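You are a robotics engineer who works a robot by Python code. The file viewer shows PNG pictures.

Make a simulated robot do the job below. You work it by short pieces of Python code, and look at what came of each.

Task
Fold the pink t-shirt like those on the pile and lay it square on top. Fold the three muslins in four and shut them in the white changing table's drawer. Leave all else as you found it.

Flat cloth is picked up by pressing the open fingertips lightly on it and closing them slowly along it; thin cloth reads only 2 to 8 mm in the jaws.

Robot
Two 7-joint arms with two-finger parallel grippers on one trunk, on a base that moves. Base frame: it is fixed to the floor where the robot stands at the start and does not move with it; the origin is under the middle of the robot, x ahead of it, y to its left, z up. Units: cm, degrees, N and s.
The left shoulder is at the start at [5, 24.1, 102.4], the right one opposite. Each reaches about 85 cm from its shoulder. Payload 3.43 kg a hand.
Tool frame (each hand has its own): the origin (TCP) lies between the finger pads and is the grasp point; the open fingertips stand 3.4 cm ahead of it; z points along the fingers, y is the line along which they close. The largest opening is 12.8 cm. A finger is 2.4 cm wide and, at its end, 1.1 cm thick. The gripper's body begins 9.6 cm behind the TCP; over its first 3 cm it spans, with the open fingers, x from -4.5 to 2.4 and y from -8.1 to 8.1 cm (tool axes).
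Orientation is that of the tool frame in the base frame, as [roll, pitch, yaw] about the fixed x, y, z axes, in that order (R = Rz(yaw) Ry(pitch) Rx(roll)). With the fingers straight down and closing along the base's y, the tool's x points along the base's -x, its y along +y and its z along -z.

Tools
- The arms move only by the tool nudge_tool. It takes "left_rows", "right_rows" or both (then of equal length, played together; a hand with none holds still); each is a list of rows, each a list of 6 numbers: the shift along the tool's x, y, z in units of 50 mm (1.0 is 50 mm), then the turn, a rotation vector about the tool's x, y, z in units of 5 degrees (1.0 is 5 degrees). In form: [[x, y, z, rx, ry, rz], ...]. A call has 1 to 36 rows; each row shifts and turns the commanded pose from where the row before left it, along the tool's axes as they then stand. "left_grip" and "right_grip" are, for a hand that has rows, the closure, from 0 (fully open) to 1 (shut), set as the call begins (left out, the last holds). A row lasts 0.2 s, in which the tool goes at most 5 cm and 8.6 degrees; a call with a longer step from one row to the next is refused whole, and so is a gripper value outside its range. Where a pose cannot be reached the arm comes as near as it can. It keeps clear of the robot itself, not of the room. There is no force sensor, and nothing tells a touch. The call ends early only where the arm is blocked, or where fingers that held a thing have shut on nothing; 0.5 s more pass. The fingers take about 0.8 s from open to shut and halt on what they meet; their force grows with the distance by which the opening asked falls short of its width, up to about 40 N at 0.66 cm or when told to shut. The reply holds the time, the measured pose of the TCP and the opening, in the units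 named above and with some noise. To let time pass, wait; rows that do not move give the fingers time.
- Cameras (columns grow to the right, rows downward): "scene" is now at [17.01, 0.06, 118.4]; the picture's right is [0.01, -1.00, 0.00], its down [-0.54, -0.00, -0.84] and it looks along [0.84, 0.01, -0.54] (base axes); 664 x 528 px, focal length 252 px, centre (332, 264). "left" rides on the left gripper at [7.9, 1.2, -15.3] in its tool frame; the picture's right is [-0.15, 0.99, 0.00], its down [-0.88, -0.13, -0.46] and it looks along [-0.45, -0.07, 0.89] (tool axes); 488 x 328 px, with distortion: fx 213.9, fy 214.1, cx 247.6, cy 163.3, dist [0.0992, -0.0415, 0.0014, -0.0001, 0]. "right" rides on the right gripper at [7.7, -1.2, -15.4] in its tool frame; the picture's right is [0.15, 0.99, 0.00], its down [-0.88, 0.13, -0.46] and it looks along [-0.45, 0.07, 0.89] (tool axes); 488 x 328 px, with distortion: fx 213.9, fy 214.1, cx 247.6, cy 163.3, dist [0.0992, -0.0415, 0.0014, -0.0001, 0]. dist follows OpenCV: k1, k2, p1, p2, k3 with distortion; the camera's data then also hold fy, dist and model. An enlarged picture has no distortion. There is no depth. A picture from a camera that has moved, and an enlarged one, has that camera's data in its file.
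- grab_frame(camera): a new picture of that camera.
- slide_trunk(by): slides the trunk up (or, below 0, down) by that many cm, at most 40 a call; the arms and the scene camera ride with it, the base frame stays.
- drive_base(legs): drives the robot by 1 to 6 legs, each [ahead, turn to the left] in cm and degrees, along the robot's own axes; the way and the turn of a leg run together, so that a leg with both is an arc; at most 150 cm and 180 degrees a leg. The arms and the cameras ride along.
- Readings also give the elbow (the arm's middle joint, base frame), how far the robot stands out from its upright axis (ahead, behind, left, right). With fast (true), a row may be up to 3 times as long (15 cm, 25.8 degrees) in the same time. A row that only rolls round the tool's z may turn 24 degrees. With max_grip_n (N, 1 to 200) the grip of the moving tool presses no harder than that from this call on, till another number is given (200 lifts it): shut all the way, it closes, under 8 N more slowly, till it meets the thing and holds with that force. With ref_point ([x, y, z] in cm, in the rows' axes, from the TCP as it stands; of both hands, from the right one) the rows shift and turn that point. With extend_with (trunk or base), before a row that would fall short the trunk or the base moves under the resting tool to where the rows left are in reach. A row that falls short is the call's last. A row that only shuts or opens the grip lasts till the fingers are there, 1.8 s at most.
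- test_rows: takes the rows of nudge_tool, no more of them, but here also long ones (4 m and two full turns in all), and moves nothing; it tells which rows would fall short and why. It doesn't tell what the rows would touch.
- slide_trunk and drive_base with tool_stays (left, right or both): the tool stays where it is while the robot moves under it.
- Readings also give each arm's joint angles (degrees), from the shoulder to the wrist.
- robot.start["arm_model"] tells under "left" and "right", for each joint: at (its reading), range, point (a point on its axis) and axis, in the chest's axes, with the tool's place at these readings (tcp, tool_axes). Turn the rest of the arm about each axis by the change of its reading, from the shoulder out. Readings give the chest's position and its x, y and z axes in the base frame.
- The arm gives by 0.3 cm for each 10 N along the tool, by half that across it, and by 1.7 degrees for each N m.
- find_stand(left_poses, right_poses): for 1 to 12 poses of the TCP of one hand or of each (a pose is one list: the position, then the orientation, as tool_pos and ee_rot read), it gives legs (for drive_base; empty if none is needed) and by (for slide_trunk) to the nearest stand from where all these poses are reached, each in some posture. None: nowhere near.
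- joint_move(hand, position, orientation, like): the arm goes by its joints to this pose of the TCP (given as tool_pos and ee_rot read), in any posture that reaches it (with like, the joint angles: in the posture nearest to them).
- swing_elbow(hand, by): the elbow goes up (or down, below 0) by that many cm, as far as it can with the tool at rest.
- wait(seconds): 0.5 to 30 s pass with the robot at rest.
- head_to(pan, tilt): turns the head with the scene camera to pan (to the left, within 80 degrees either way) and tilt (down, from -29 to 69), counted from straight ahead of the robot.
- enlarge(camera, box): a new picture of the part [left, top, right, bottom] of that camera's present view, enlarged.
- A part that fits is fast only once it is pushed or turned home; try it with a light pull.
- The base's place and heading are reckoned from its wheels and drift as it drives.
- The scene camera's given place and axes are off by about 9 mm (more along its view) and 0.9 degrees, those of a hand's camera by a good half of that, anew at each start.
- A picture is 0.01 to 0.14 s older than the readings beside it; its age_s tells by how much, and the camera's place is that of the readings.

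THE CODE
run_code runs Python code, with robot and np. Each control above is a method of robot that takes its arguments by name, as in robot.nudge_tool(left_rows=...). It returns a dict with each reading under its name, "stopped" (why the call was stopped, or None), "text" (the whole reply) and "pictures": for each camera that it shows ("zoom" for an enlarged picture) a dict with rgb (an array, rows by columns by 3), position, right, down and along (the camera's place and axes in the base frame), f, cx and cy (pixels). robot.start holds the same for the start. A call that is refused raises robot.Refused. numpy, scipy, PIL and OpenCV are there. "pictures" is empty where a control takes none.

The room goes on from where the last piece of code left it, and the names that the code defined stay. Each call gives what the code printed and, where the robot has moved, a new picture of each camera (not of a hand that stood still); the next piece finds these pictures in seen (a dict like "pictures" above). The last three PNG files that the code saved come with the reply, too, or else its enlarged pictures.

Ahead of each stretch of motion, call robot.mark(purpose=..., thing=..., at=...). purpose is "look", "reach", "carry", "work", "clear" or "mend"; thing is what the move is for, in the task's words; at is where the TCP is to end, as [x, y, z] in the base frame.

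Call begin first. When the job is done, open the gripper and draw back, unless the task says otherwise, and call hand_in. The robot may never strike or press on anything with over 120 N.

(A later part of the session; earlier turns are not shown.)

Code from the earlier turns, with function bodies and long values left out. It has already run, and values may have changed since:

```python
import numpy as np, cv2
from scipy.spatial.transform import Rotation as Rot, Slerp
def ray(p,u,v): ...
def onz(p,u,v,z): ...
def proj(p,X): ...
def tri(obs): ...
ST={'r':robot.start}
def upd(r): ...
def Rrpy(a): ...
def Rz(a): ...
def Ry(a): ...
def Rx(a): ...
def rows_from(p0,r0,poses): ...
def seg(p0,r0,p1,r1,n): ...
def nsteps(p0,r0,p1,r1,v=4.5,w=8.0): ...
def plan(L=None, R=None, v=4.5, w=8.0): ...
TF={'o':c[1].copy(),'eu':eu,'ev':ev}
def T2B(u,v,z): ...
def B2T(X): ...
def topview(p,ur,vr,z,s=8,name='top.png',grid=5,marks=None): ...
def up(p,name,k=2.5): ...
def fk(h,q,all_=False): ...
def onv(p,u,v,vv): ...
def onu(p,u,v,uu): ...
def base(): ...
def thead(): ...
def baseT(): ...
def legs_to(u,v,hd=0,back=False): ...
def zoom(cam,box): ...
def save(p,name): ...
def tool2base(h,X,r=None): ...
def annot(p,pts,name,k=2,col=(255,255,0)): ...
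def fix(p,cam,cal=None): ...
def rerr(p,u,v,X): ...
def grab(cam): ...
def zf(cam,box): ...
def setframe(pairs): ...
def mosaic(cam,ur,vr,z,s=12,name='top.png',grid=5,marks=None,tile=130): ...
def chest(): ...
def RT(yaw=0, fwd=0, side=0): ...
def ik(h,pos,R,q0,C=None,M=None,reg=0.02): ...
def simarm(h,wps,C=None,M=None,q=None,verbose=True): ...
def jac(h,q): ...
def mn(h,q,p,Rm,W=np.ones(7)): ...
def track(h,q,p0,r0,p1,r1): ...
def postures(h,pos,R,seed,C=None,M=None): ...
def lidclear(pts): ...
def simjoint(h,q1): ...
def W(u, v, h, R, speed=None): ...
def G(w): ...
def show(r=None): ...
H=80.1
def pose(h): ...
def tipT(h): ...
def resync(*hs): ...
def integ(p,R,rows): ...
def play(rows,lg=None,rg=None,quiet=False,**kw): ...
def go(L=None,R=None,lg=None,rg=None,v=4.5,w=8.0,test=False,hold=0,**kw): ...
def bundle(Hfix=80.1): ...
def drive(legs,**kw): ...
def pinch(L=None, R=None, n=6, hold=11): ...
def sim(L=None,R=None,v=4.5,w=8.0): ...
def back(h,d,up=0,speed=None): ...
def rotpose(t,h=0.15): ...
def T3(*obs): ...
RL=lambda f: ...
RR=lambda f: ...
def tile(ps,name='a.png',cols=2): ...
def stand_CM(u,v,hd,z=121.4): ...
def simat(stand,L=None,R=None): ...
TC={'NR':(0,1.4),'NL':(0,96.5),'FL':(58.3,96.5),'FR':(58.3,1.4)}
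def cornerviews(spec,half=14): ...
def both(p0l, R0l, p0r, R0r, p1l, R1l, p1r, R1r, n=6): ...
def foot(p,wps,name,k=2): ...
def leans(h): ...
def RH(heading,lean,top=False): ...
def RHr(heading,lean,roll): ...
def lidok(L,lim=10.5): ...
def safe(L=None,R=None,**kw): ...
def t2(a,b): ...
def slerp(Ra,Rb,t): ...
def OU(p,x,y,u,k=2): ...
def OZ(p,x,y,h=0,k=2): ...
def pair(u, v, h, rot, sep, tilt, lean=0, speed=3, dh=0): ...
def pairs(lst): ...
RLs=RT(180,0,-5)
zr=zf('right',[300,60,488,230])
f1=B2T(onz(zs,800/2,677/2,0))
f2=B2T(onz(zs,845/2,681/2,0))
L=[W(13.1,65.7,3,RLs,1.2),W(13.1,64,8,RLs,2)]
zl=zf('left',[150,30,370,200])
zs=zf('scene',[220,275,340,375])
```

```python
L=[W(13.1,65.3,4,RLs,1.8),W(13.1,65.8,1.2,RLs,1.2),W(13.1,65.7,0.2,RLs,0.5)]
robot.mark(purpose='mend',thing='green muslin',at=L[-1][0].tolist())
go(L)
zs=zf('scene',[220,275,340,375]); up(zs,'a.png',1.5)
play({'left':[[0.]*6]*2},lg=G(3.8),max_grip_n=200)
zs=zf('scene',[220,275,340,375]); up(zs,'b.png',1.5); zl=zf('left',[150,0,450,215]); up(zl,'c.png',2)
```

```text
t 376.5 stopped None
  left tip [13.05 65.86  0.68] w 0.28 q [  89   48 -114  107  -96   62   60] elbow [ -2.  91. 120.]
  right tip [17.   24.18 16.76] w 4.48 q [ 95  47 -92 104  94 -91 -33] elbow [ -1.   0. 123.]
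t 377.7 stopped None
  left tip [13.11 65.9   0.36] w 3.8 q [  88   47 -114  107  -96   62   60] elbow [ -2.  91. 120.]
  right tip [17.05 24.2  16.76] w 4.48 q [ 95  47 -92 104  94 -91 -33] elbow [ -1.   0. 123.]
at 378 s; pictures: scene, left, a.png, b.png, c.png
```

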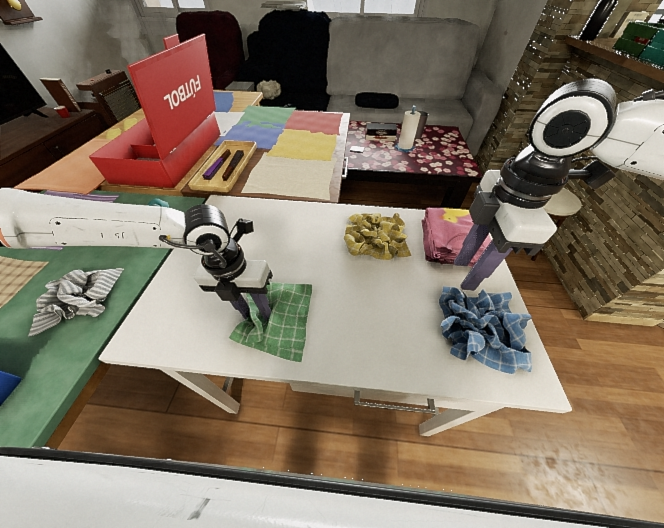

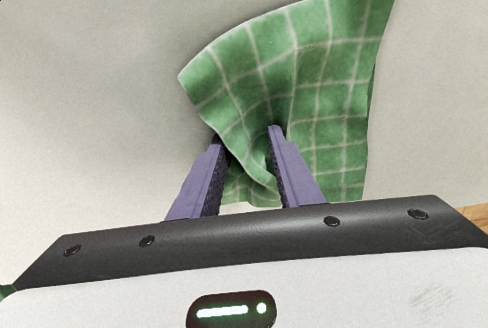

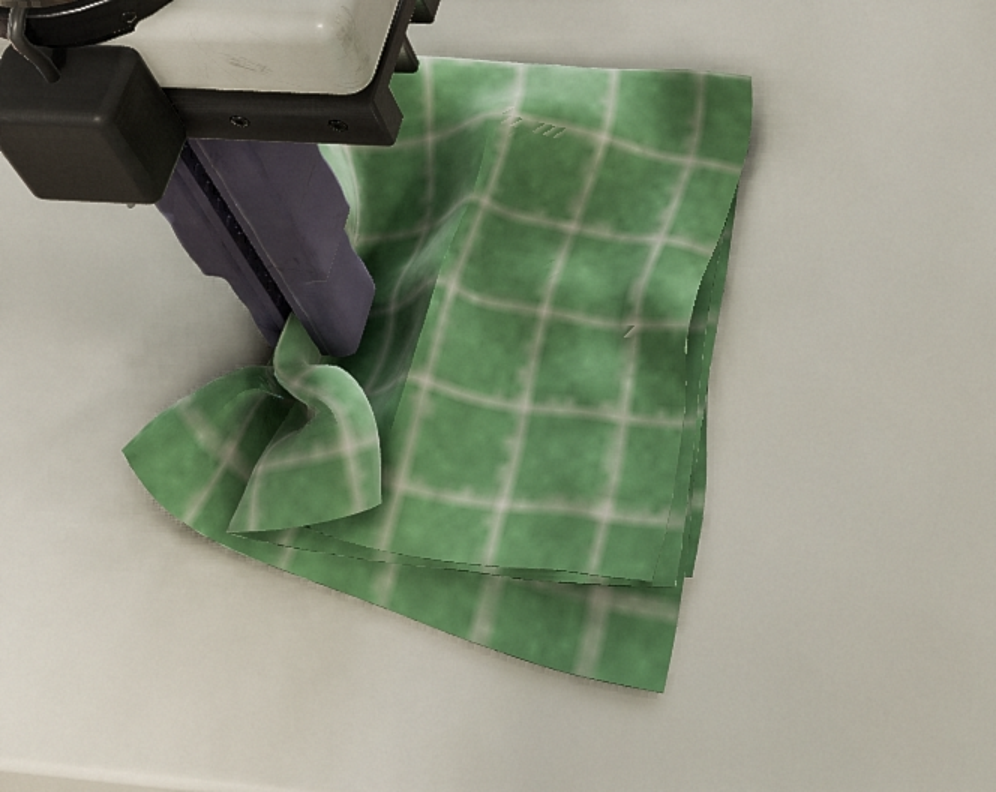

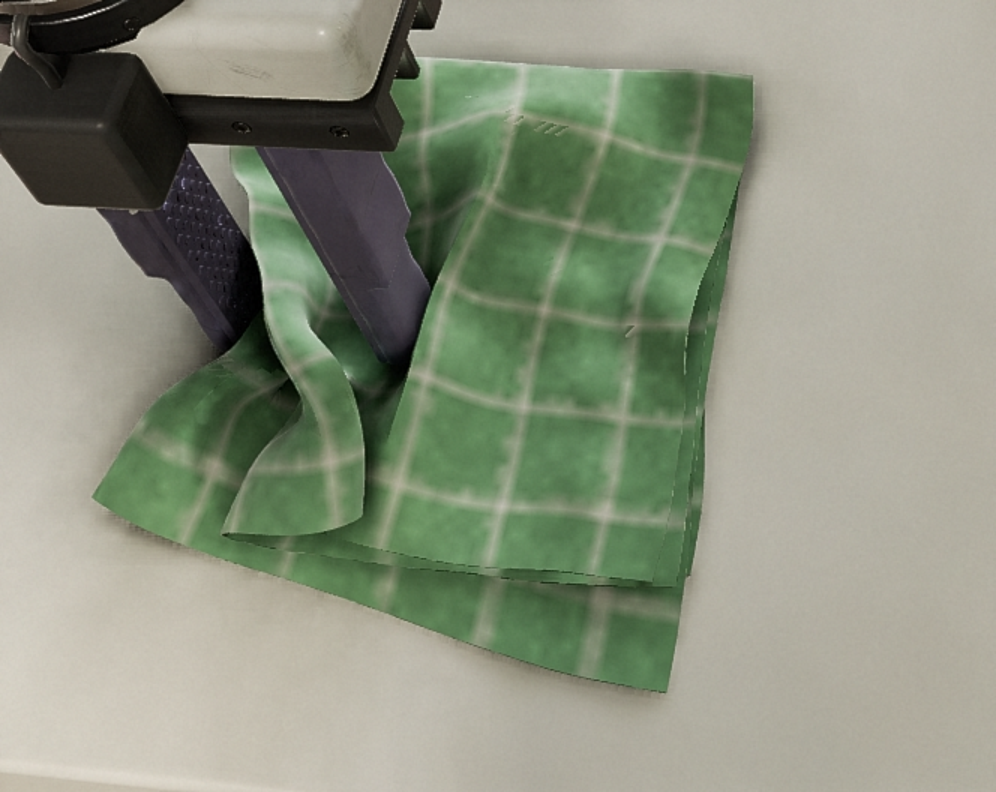

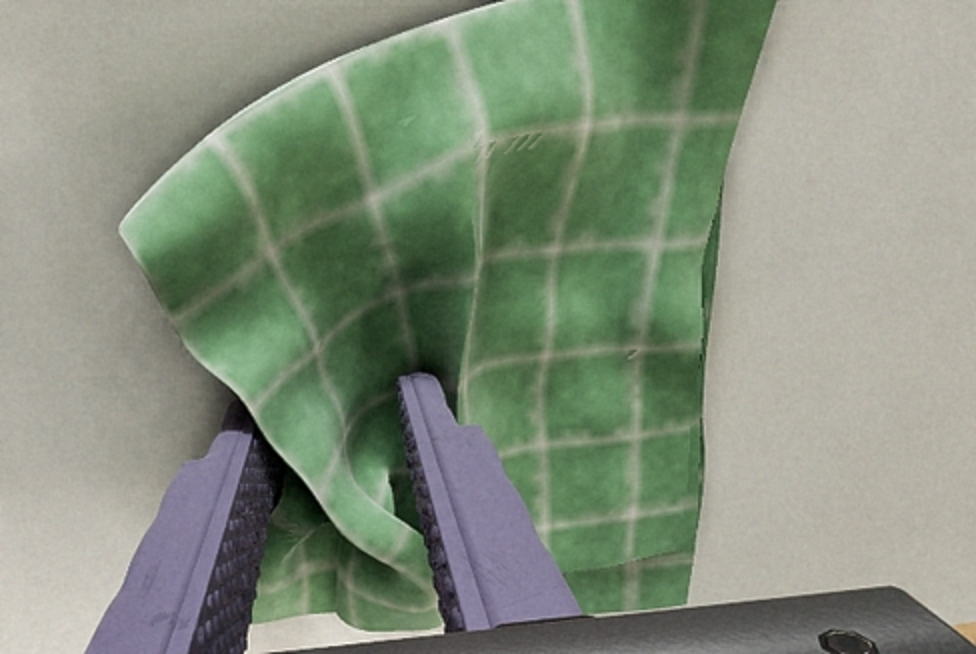

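```python
robot.mark(purpose='mend',thing='green muslin',at=W(13.1,72,1.3,RLs)[0].tolist())
go([W(13.1,66.0,0.95,RLs,0.8)])
play({'left':[[0.]*6]*2},lg=1,max_grip_n=200)
go([W(13.1,68,2.2,RT(180,0,-10),1.2),W(13.1,71.5,2.0,RT(180,0,-20),1.2)])
zs=zf('scene',[200,270,330,375]); up(zs,'a.png',1.5); zl=zf('left',[150,0,450,215]); up(zl,'b.png',2)
```

```text
t 378.5 stopped None
  left tip [13.11 66.15  1.09] w 3.8 q [  89   48 -114  107  -96   62   59] elbow [ -2.  92. 120.]
  right tip [17.04 24.2  16.74] w 4.48 q [ 95  47 -92 104  94 -91 -33] elbow [ -1.   0. 123.]
t 379.6 stopped None
  left tip [13.09 66.24  1.11] w 0.24 q [  89   48 -114  107  -96   63   59] elbow [ -2.  92. 120.]
  right tip [17.04 24.2  16.74] w 4.48 q [ 95  47 -92 104  94 -91 -33] elbow [ -1.   0. 123.]
t 381.7 stopped None
  left tip [13.16 71.69  2.1 ] w 0.24 q [  85   65 -109  103  -79   56   30] elbow [ -9.  97. 119.]
  right tip [17.05 24.19 16.74] w 4.48 q [ 95  47 -92 104  94 -91 -33] elbow [ -1.   0. 123.]
at 382 s; pictures: scene, left, a.png, b.png
```

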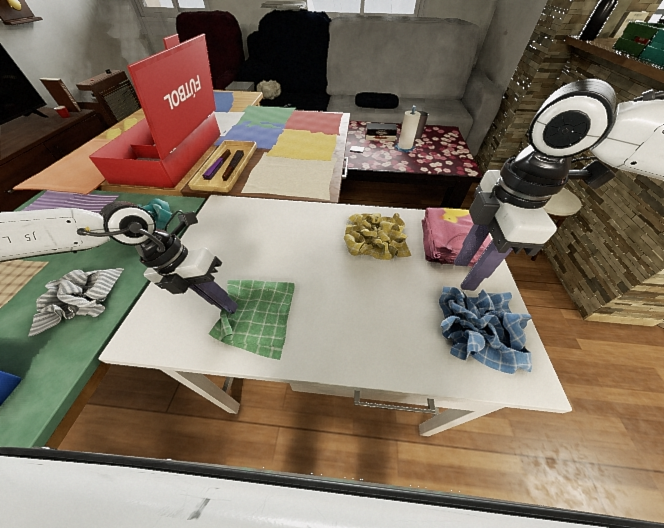

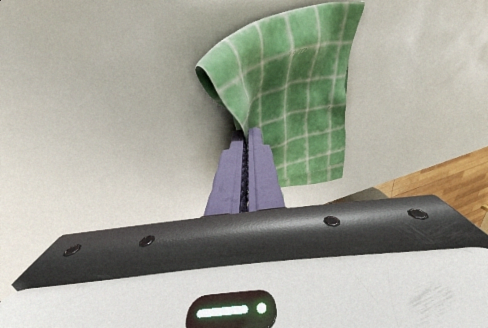

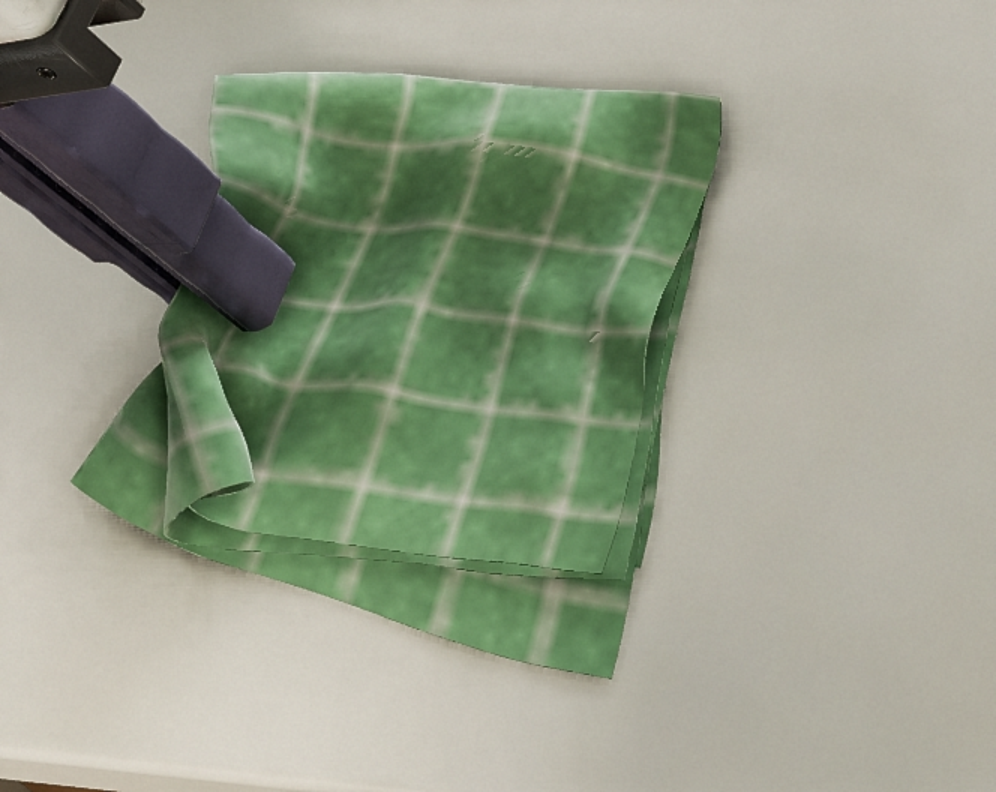

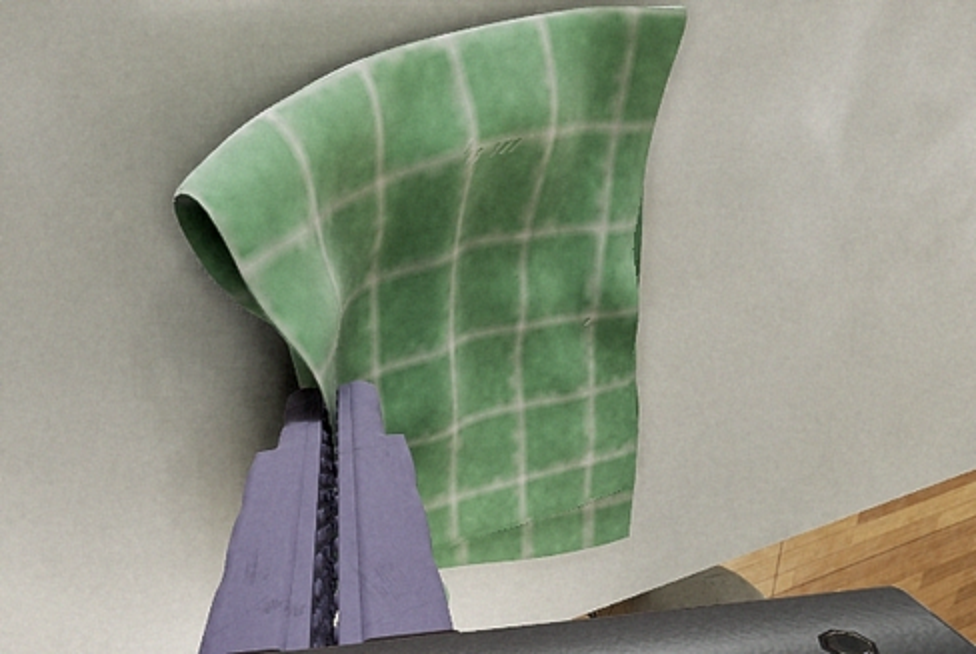

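```python
for s in (-40,-50):
    sim([W(13.1,72.3,1.7,RT(180,0,s)),W(13.1,76,3.5,RT(180,0,s))])
    sim([W(13.1,72.3,1.7,RT(180,0,s)*Rot.from_euler('y',-20,degrees=True)),W(13.1,72.3,1.7,RT(180,0,s)*Rot.from_euler('y',20,degrees=True))])
```

```text
l [13.1 74.5 84.4] q [  73   69 -103   89  -50   54   -4] err 0.0 elbow [-12.  98. 117.] wrist [ 13.  90. 102.] lid 9.1
l [13.1 78.2 86.2] q [  74   72 -102   86  -48   60   -7] err 0.0 elbow [-13.  98. 118.] wrist [ 13.  93. 104.] lid 8.2
l [14.3 74.4 84.2] q [  74   51 -103   64  -46   81   -9] err 0.0 elbow [ -4.  93. 115.] wrist [ 22.  89. 101.] lid 11.8
l [11.9 74.4 84.2] q [  67   81 -104  108  -55   25   -3] err 0.0 elbow [-18. 100. 118.] wrist [  4.  89. 101.] lid 6.6
l [13.1 74.9 84. ] q [ 66  68 -99  80 -35  59 -19] err 0.0 elbow [-12.  97. 115.] wrist [13. 93. 99.] lid 7.9
l [13.1 78.6 85.8] q [ 67  70 -98  77 -35  66 -21] err 0.0 elbow [-13.  98. 116.] wrist [ 13.  97. 101.] lid 6.7
l [14.3 74.7 83.9] q [  68   49 -100   53  -37   87  -20] err 0.0 elbow [ -4.  92. 113.] wrist [22. 92. 98.] lid 11.1
l [11.9 74.7 83.9] q [ 55  80 -95  99 -26  31 -30] err 0.0 elbow [-18. 100. 117.] wrist [ 4. 92. 98.] lid 5.8
at 382 s; pictures: none, as the robot has not moved
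```

```python
L=[W(13.1,72.0,1.8,RT(180,0,-24),0.3),W(13.3,75.5,3.2,RT(180,0,-20),1.2),W(15,76.5,7,RT(175,0,-8),2)]
sim(L)
if safe(L):
    robot.mark(purpose='clear',thing='green muslin',at=L[-1][0].tolist())
    go(L,lg=G(2.6),max_grip_n=200)
    zs=zf('scene',[200,270,330,375]); up(zs,'a.png',1.5); zl=zf('left',[200,0,488,215]); up(zl,'b.png',2)
```

```text
l [13.1 73.4 85. ] q [  83   67 -108  100  -74   54   23] err 0.0 elbow [-10.  97. 119.] wrist [ 13.  83. 107.] lid 11.5
l [13.3 76.7 86.5] q [  86   69 -108  100  -76   59   23] err 0.0 elbow [-11.  98. 120.] wrist [ 13.  85. 109.] lid 11.6
l [15.  77.  90.5] q [  94   64 -108  103  -85   70   31] err 0.0 elbow [ -9.  97. 122.] wrist [ 15.  80. 114.] lid 12.6
10 rows: every row is in reach
t 384.2 stopped None
  left tip [15.06 76.65  7.15] w 2.56 q [  94   64 -109  103  -84   70   31] elbow [ -9.  97. 122.]
  right tip [17.05 24.21 16.74] w 4.48 q [ 95  47 -92 104  94 -91 -33] elbow [ -1.   0. 123.]
at 384 s; pictures: scene, left, a.png, b.png
```

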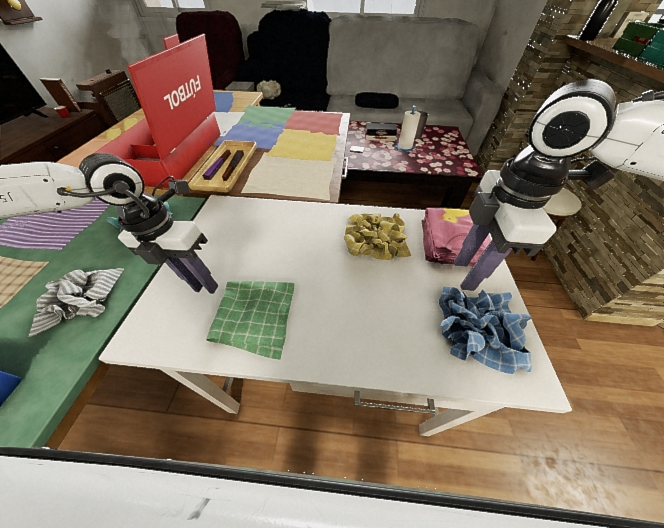

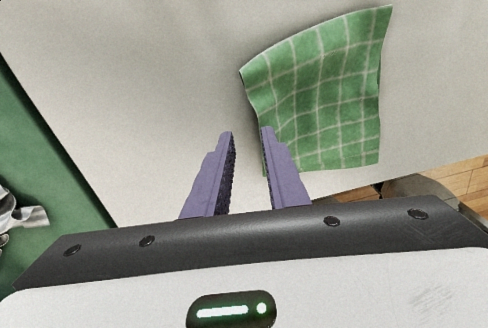

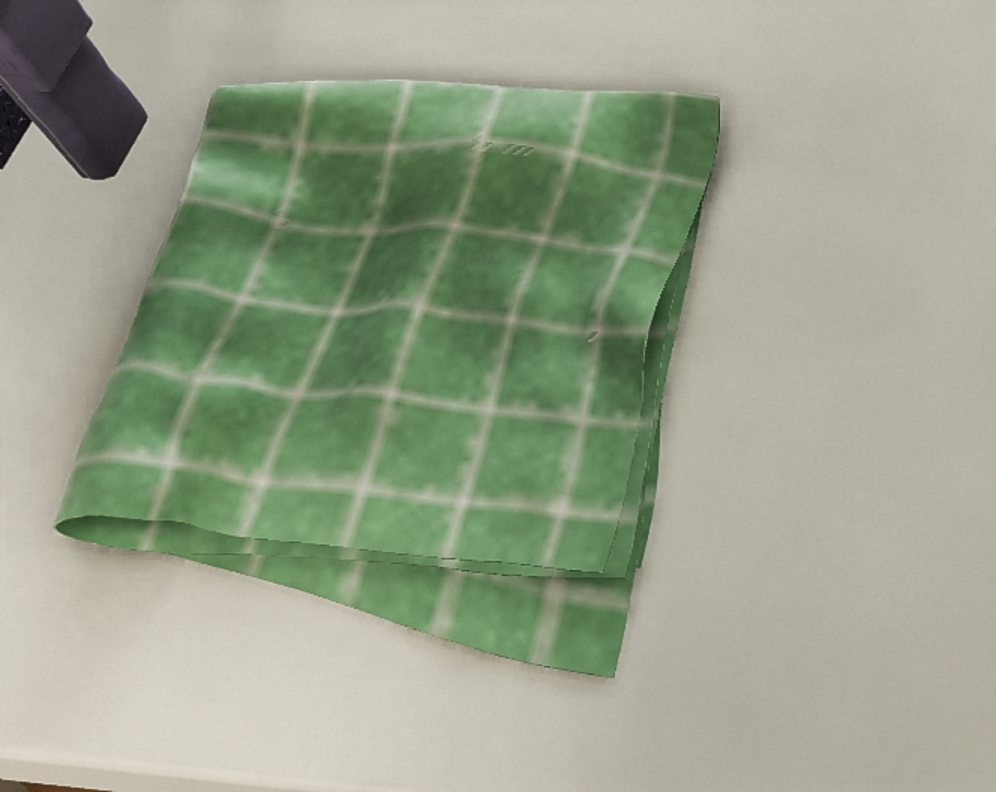

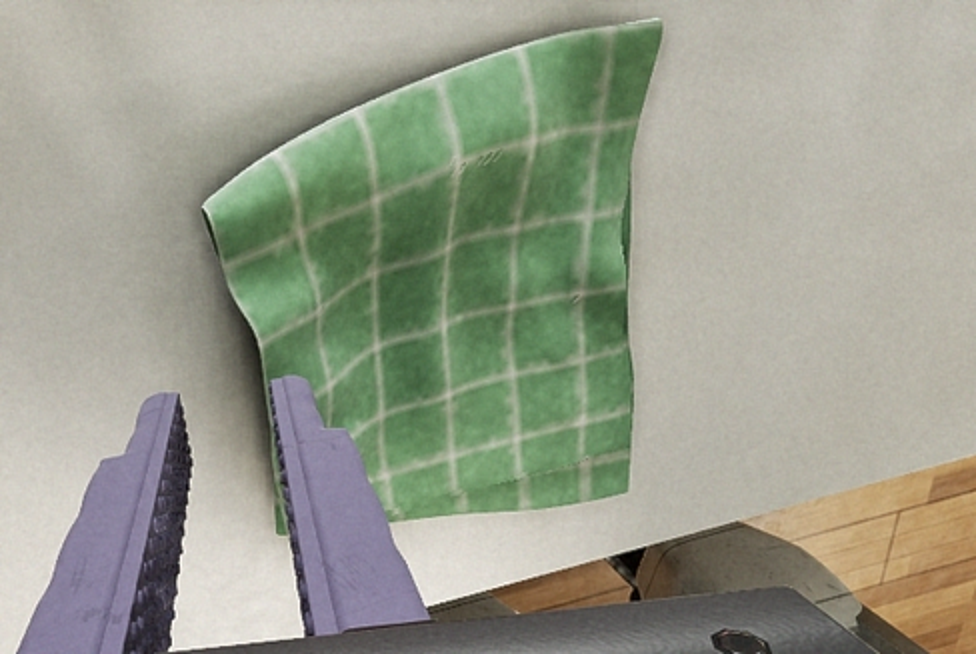

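```python
mosaic('scene',(-3,26),(53,82),H+0.6,s=30,name='a.png',grid=2)
Rb=RT(184,0,0)
sim([W(24.5,70,5,Rb),W(24.2,67.3,0.1,Rb),W(14.5,67.0,0.1,RT(186)),W(16,64,8,RT(170))])
```

```text
l [24.5 70.  88.5] q [  91   38 -109   80  -86   72   45] err 0.0 elbow [  2.  87. 121.] wrist [ 25.  70. 112.] lid 15.1
l [24.2 67.3 83.6] q [  86   33 -111   77  -88   67   48] err 0.0 elbow [  3.  85. 119.] wrist [ 24.  67. 107.] lid 21.9
l [14.5 67.  83.6] q [  89   44 -115  103  -97   65   67] err 0.0 elbow [ -0.  90. 120.] wrist [ 15.  67. 107.] lid 18.3
l [16.  64.  91.5] q [  97   41 -110  104  -89   73   52] err 0.0 elbow [  1.  88. 124.] wrist [ 16.  64. 115.] lid 19.1
at 384 s; pictures: a.png
```

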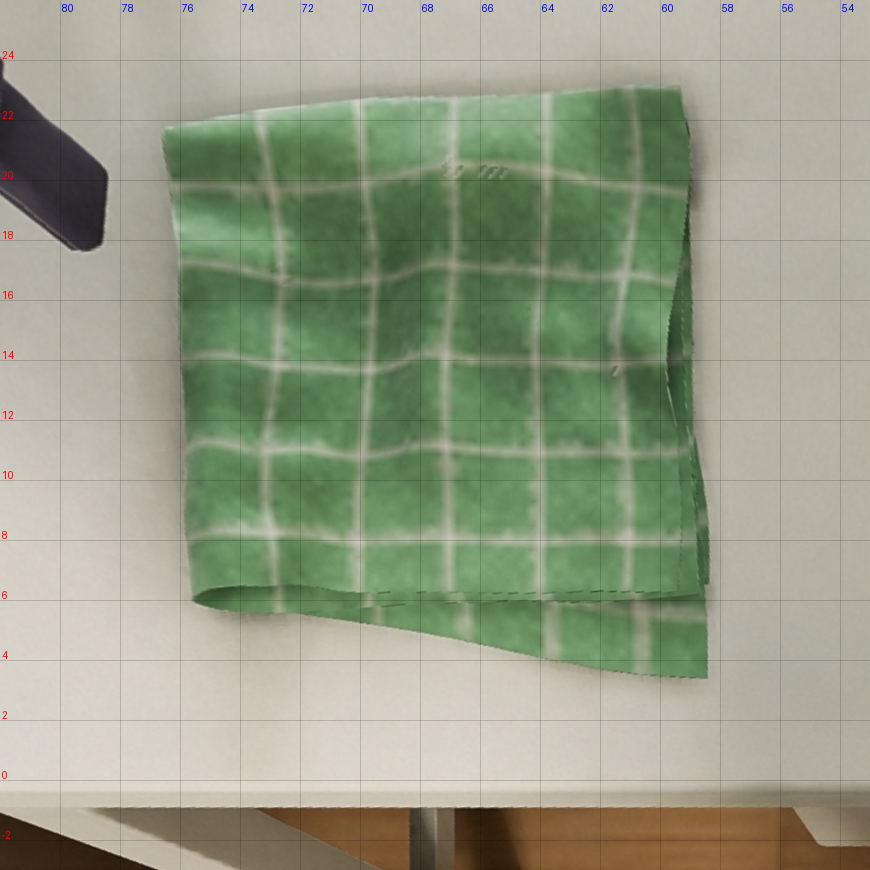

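```python
Rb=RT(183,0,0)
L=[W(22,71,6,RT(181,0,-3),3),W(24.8,67.6,3,Rb,2),W(24.6,67.3,0.12,Rb,1.2),W(22.5,67.3,0.12,Rb,1.0),W(18,67.3,0.12,Rb,1.2)]
if safe(L):
    robot.mark(purpose='carry',thing='green muslin',at=W(14,67.3,0.12,Rb)[0].tolist())
    go(L,lg=G(9.5))
    zs=zf('scene',[190,270,330,385]); up(zs,'a.png',1.5); zl=zf('left',[100,60,400,215]); up(zl,'b.png',2)
```

```text
17 rows: every row is in reach
t 388.1 stopped None
  left tip [17.98 67.42  0.26] w 9.52 q [  88   41 -113   95  -94   66   58] elbow [  1.  88. 120.]
  right tip [17.05 24.19 16.73] w 4.48 q [ 95  47 -92 104  94 -91 -33] elbow [ -1.   0. 123.]
at 388 s; pictures: scene, left, a.png, b.png
```

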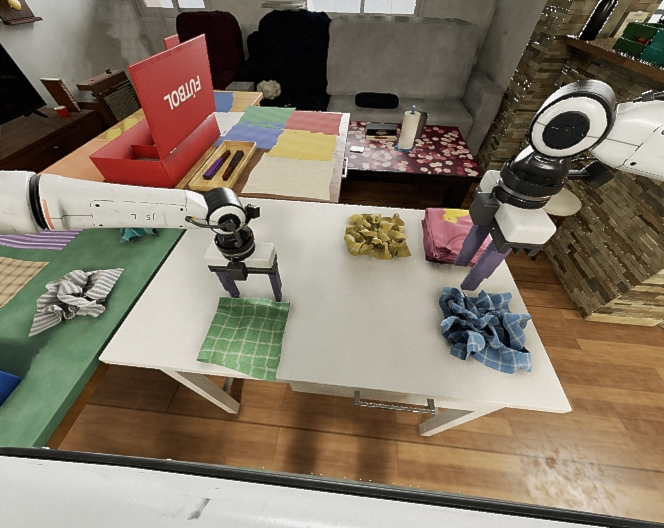

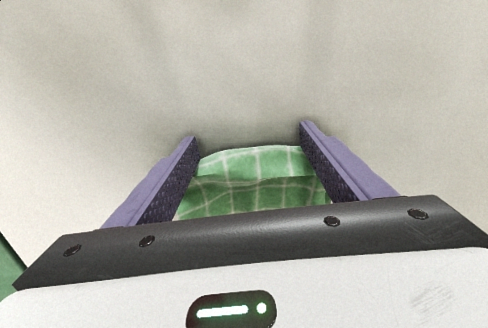

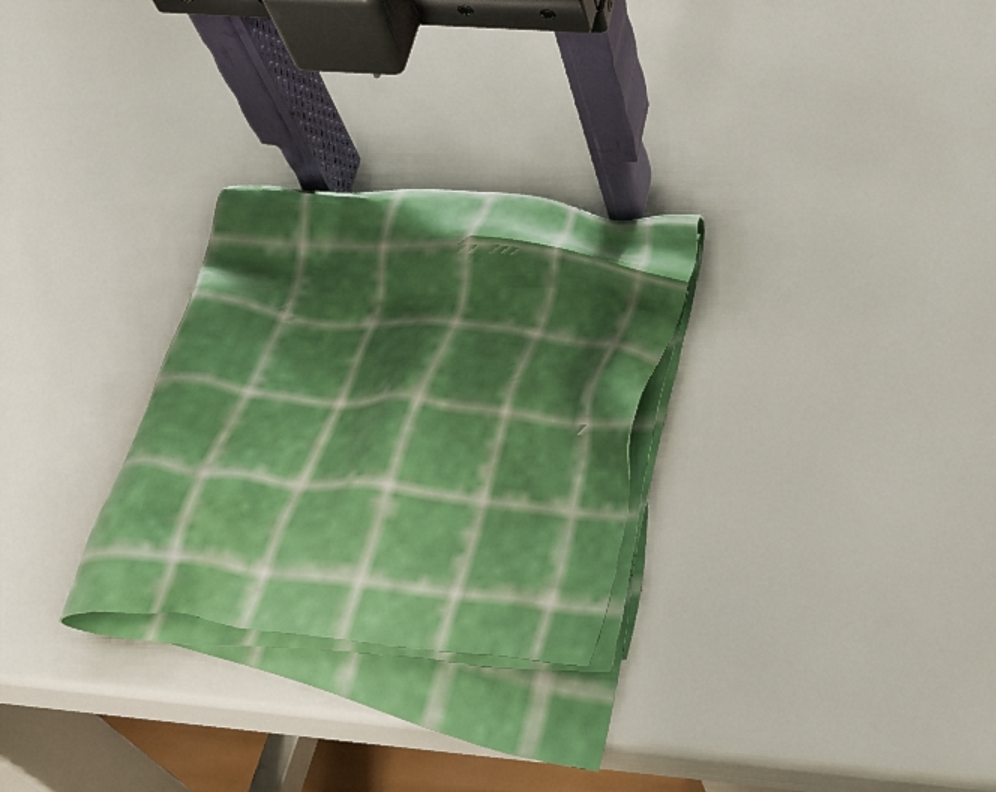

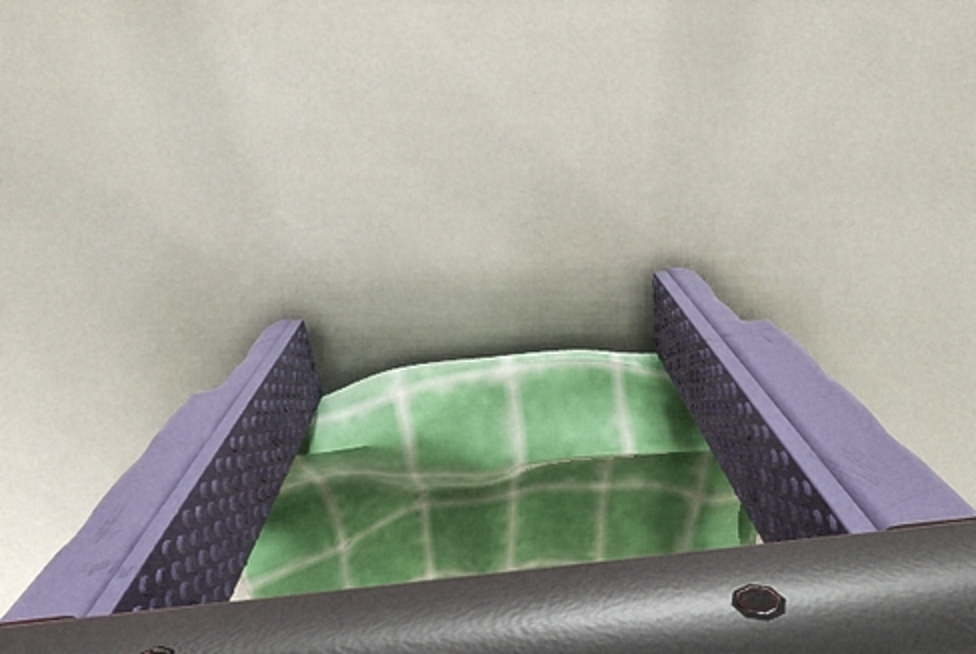

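```python
e=OZ(zs,350,640,0.5,1.5); print(e, OZ(zs,590,663,0.4,1.5), OZ(zs,600,769,0,1.5))
du=e[0]+2.8
L=[W(18-du,67.3,0.12,Rb,1.0),W(18.8-du,67.3,0.8,Rb,1.0),W(19.5-du,66,6,Rb,2.5)]
robot.mark(purpose='carry',thing='green muslin',at=L[0][0].tolist())
go(L)
zs=zf('scene',[180,280,330,400]); up(zs,'a.png',1.5)
```

```text
[ 1.9 66.9] [ 2.  59.6] [-0.7 58.7]
t 390.6 stopped None
  left tip [14.85 66.17  6.14] w 9.52 q [  95   44 -112  106  -92   72   64] elbow [ -1.  90. 123.]
  right tip [17.05 24.2  16.74] w 4.48 q [ 95  47 -92 104  94 -91 -33] elbow [ -1.   0. 123.]
at 391 s; pictures: scene, left, a.png
```

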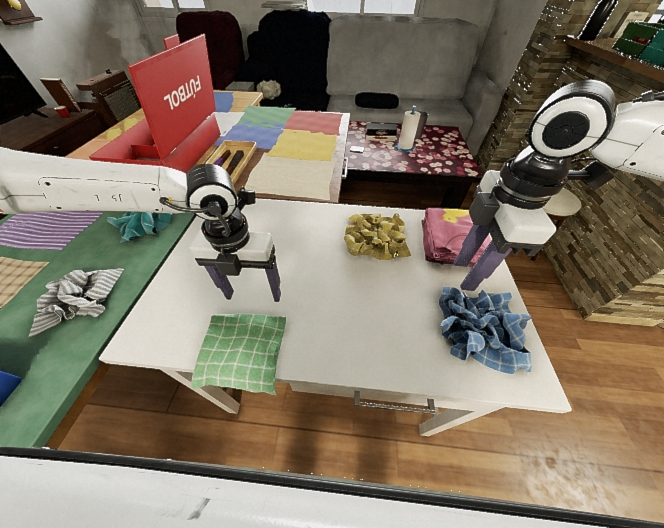

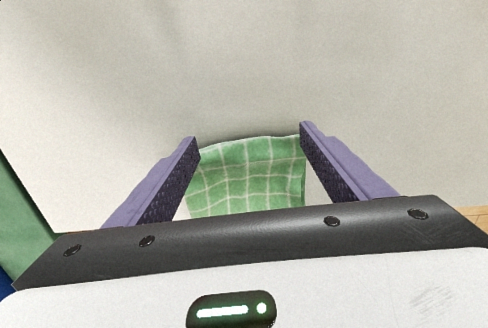

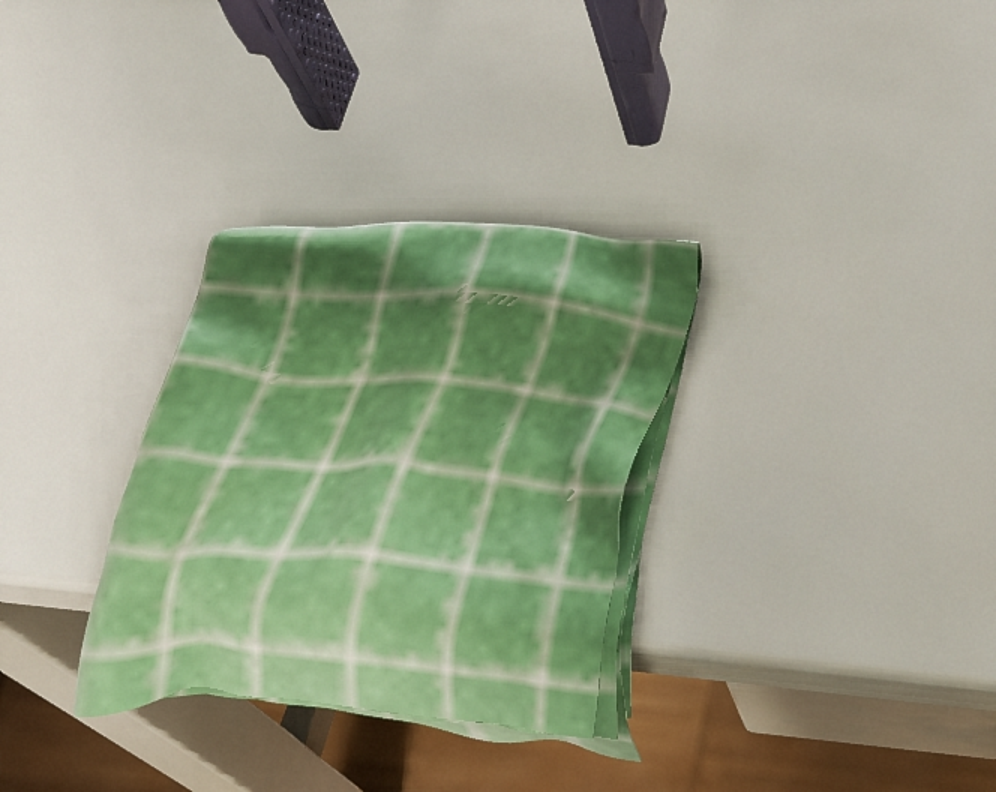

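```python
show(); print(baseT())
HA=zf('scene',[340,378,450,425]); DA=zf('scene',[270,365,520,450])
robot.mark(purpose='reach',thing='drawer',at=T2B(-1,36,68).tolist())
drive([[-19,0]])
ps=grab('scene'); up(ps,'b.png',2)
CV=cornerviews([('scene','NR'),('scene','NL'),('scene','FL'),('scene','FR')],half=14)
up(HA,'c.png',1.5)
```

```text
t 390.6 stopped None
  left tip [14.85 66.17  6.14] w 9.52 q [  95   44 -112  106  -92   72   64] elbow [ -1.  90. 123.]
  right tip [17.05 24.2  16.74] w 4.48 q [ 95  47 -92 104  94 -91 -33] elbow [ -1.   0. 123.]
(array([-28.81,  45.38]), np.float64(0.08233366664240194))
t 392.5 stopped None
  left tip [-3.94 65.85  6.16] w 9.52 q [  95   44 -112  106  -92   72   64] elbow [-19.  90. 123.]
  right tip [-1.96 23.87 16.77] w 4.48 q [ 95  47 -92 104  94 -91 -33] elbow [-20.  -0. 123.]
base (array([-47.54,  45.08]), np.float64(-0.017666333357599484)) [54.0, 28.0, 52.0, 52.0]
at 392 s; pictures: scene, right, left, b.png, a.png, c.png
```

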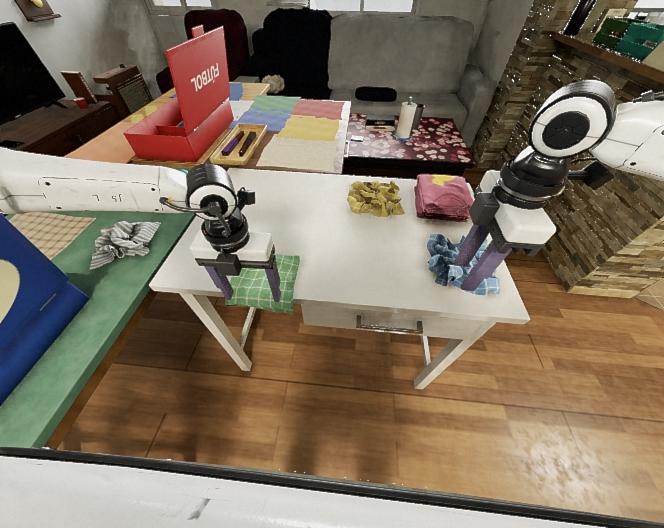

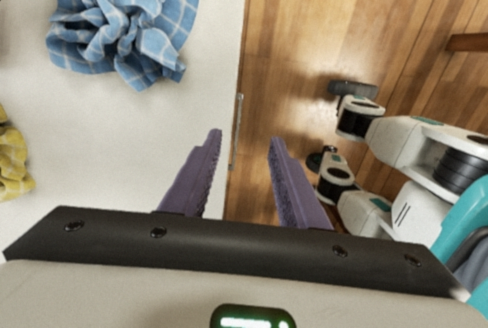

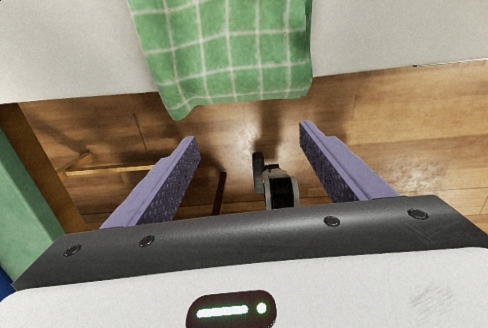

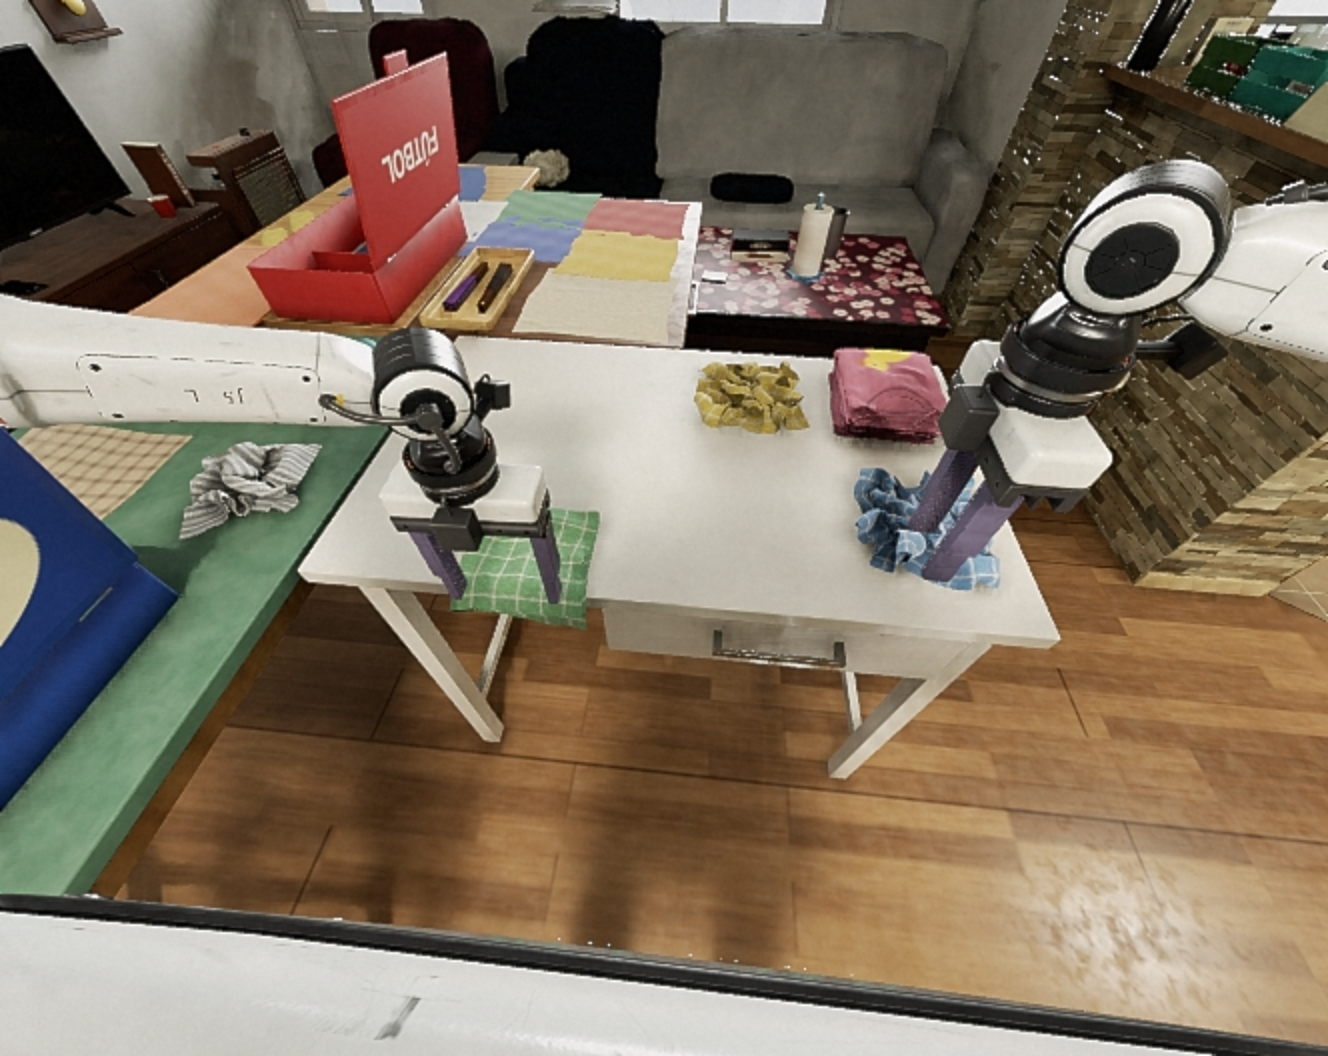

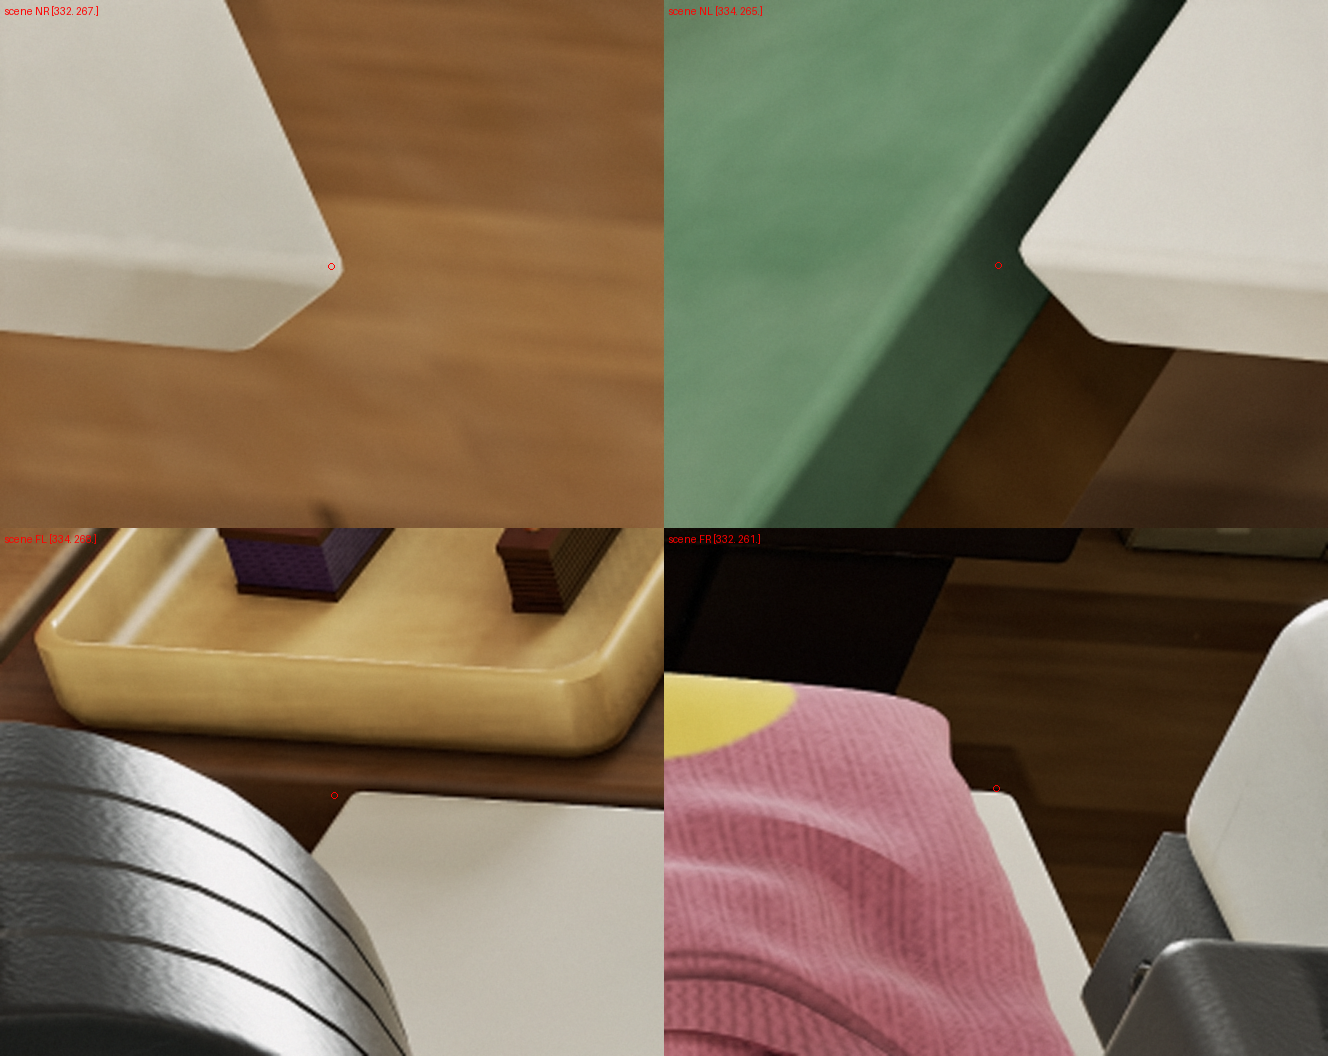

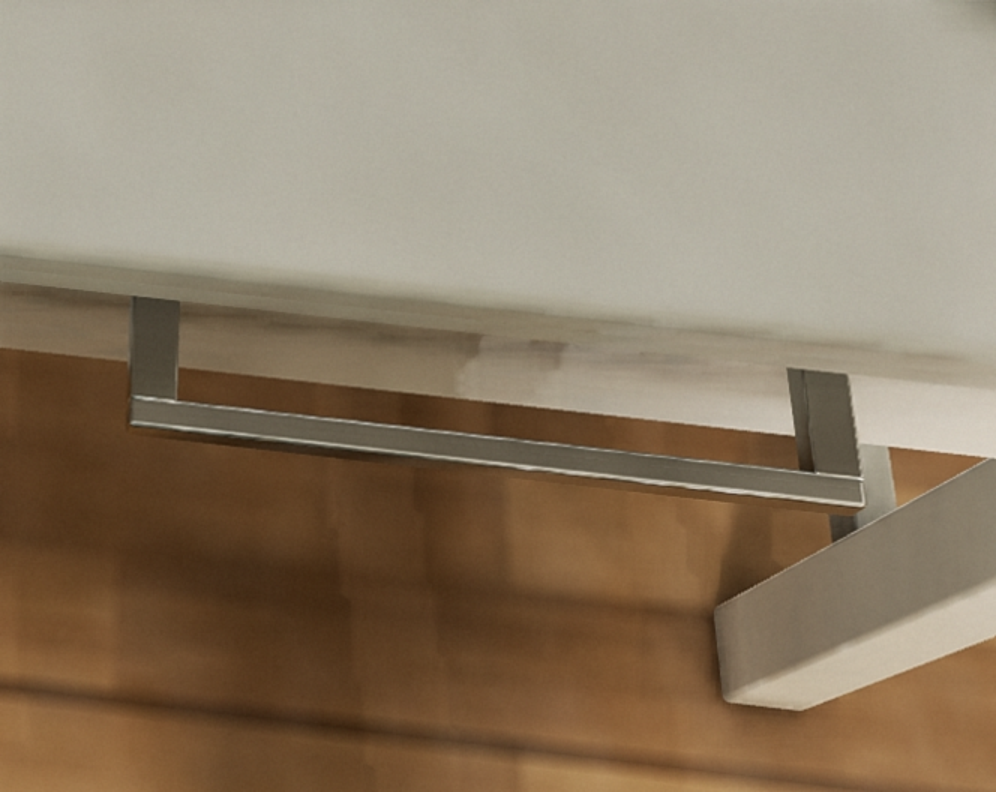

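```python
TF0={k:np.array(v).copy() for k,v in TF.items()}
# rays of the earlier handle picture, kept in table coordinates
def rayT(p,x,y):
    o,d=ray(p,x,y); return B2T(o),np.array([d@TF['eu'],d@TF['ev'],d[2]])
HAr={'L':rayT(HA,131/1.5,420/1.5),'R':rayT(HA,864/1.5,503/1.5),'pR':rayT(HA,848/1.5,374/1.5),'BL':rayT(DA,125/2,440/2)}
setframe([(onz(CV['scene',k],x,y,H),TC[k]) for k,x,y in [('NR',343,263),('NL',1018-664,249),('FL',353,792-528),('FR',1012-664,792-528)]])
print(baseT())
HB=zf('scene',[345,300,435,350]); HR=zf('right',[205,80,285,180]); DB=zf('scene',[290,285,510,360])
up(HB,'a.png',2); up(HR,'b.png',2.5); up(DB,'c.png',2)
```

```text
heading -13.9685048363261 resid [array([ 0.09, -0.01]), array([0.04, 0.04]), array([-0.06, -0.04]), array([-0.08,  0.02])]
(array([-47.67,  45.1 ]), np.float64(0.16850483632609858))
at 392 s; pictures: a.png, b.png, c.png
```

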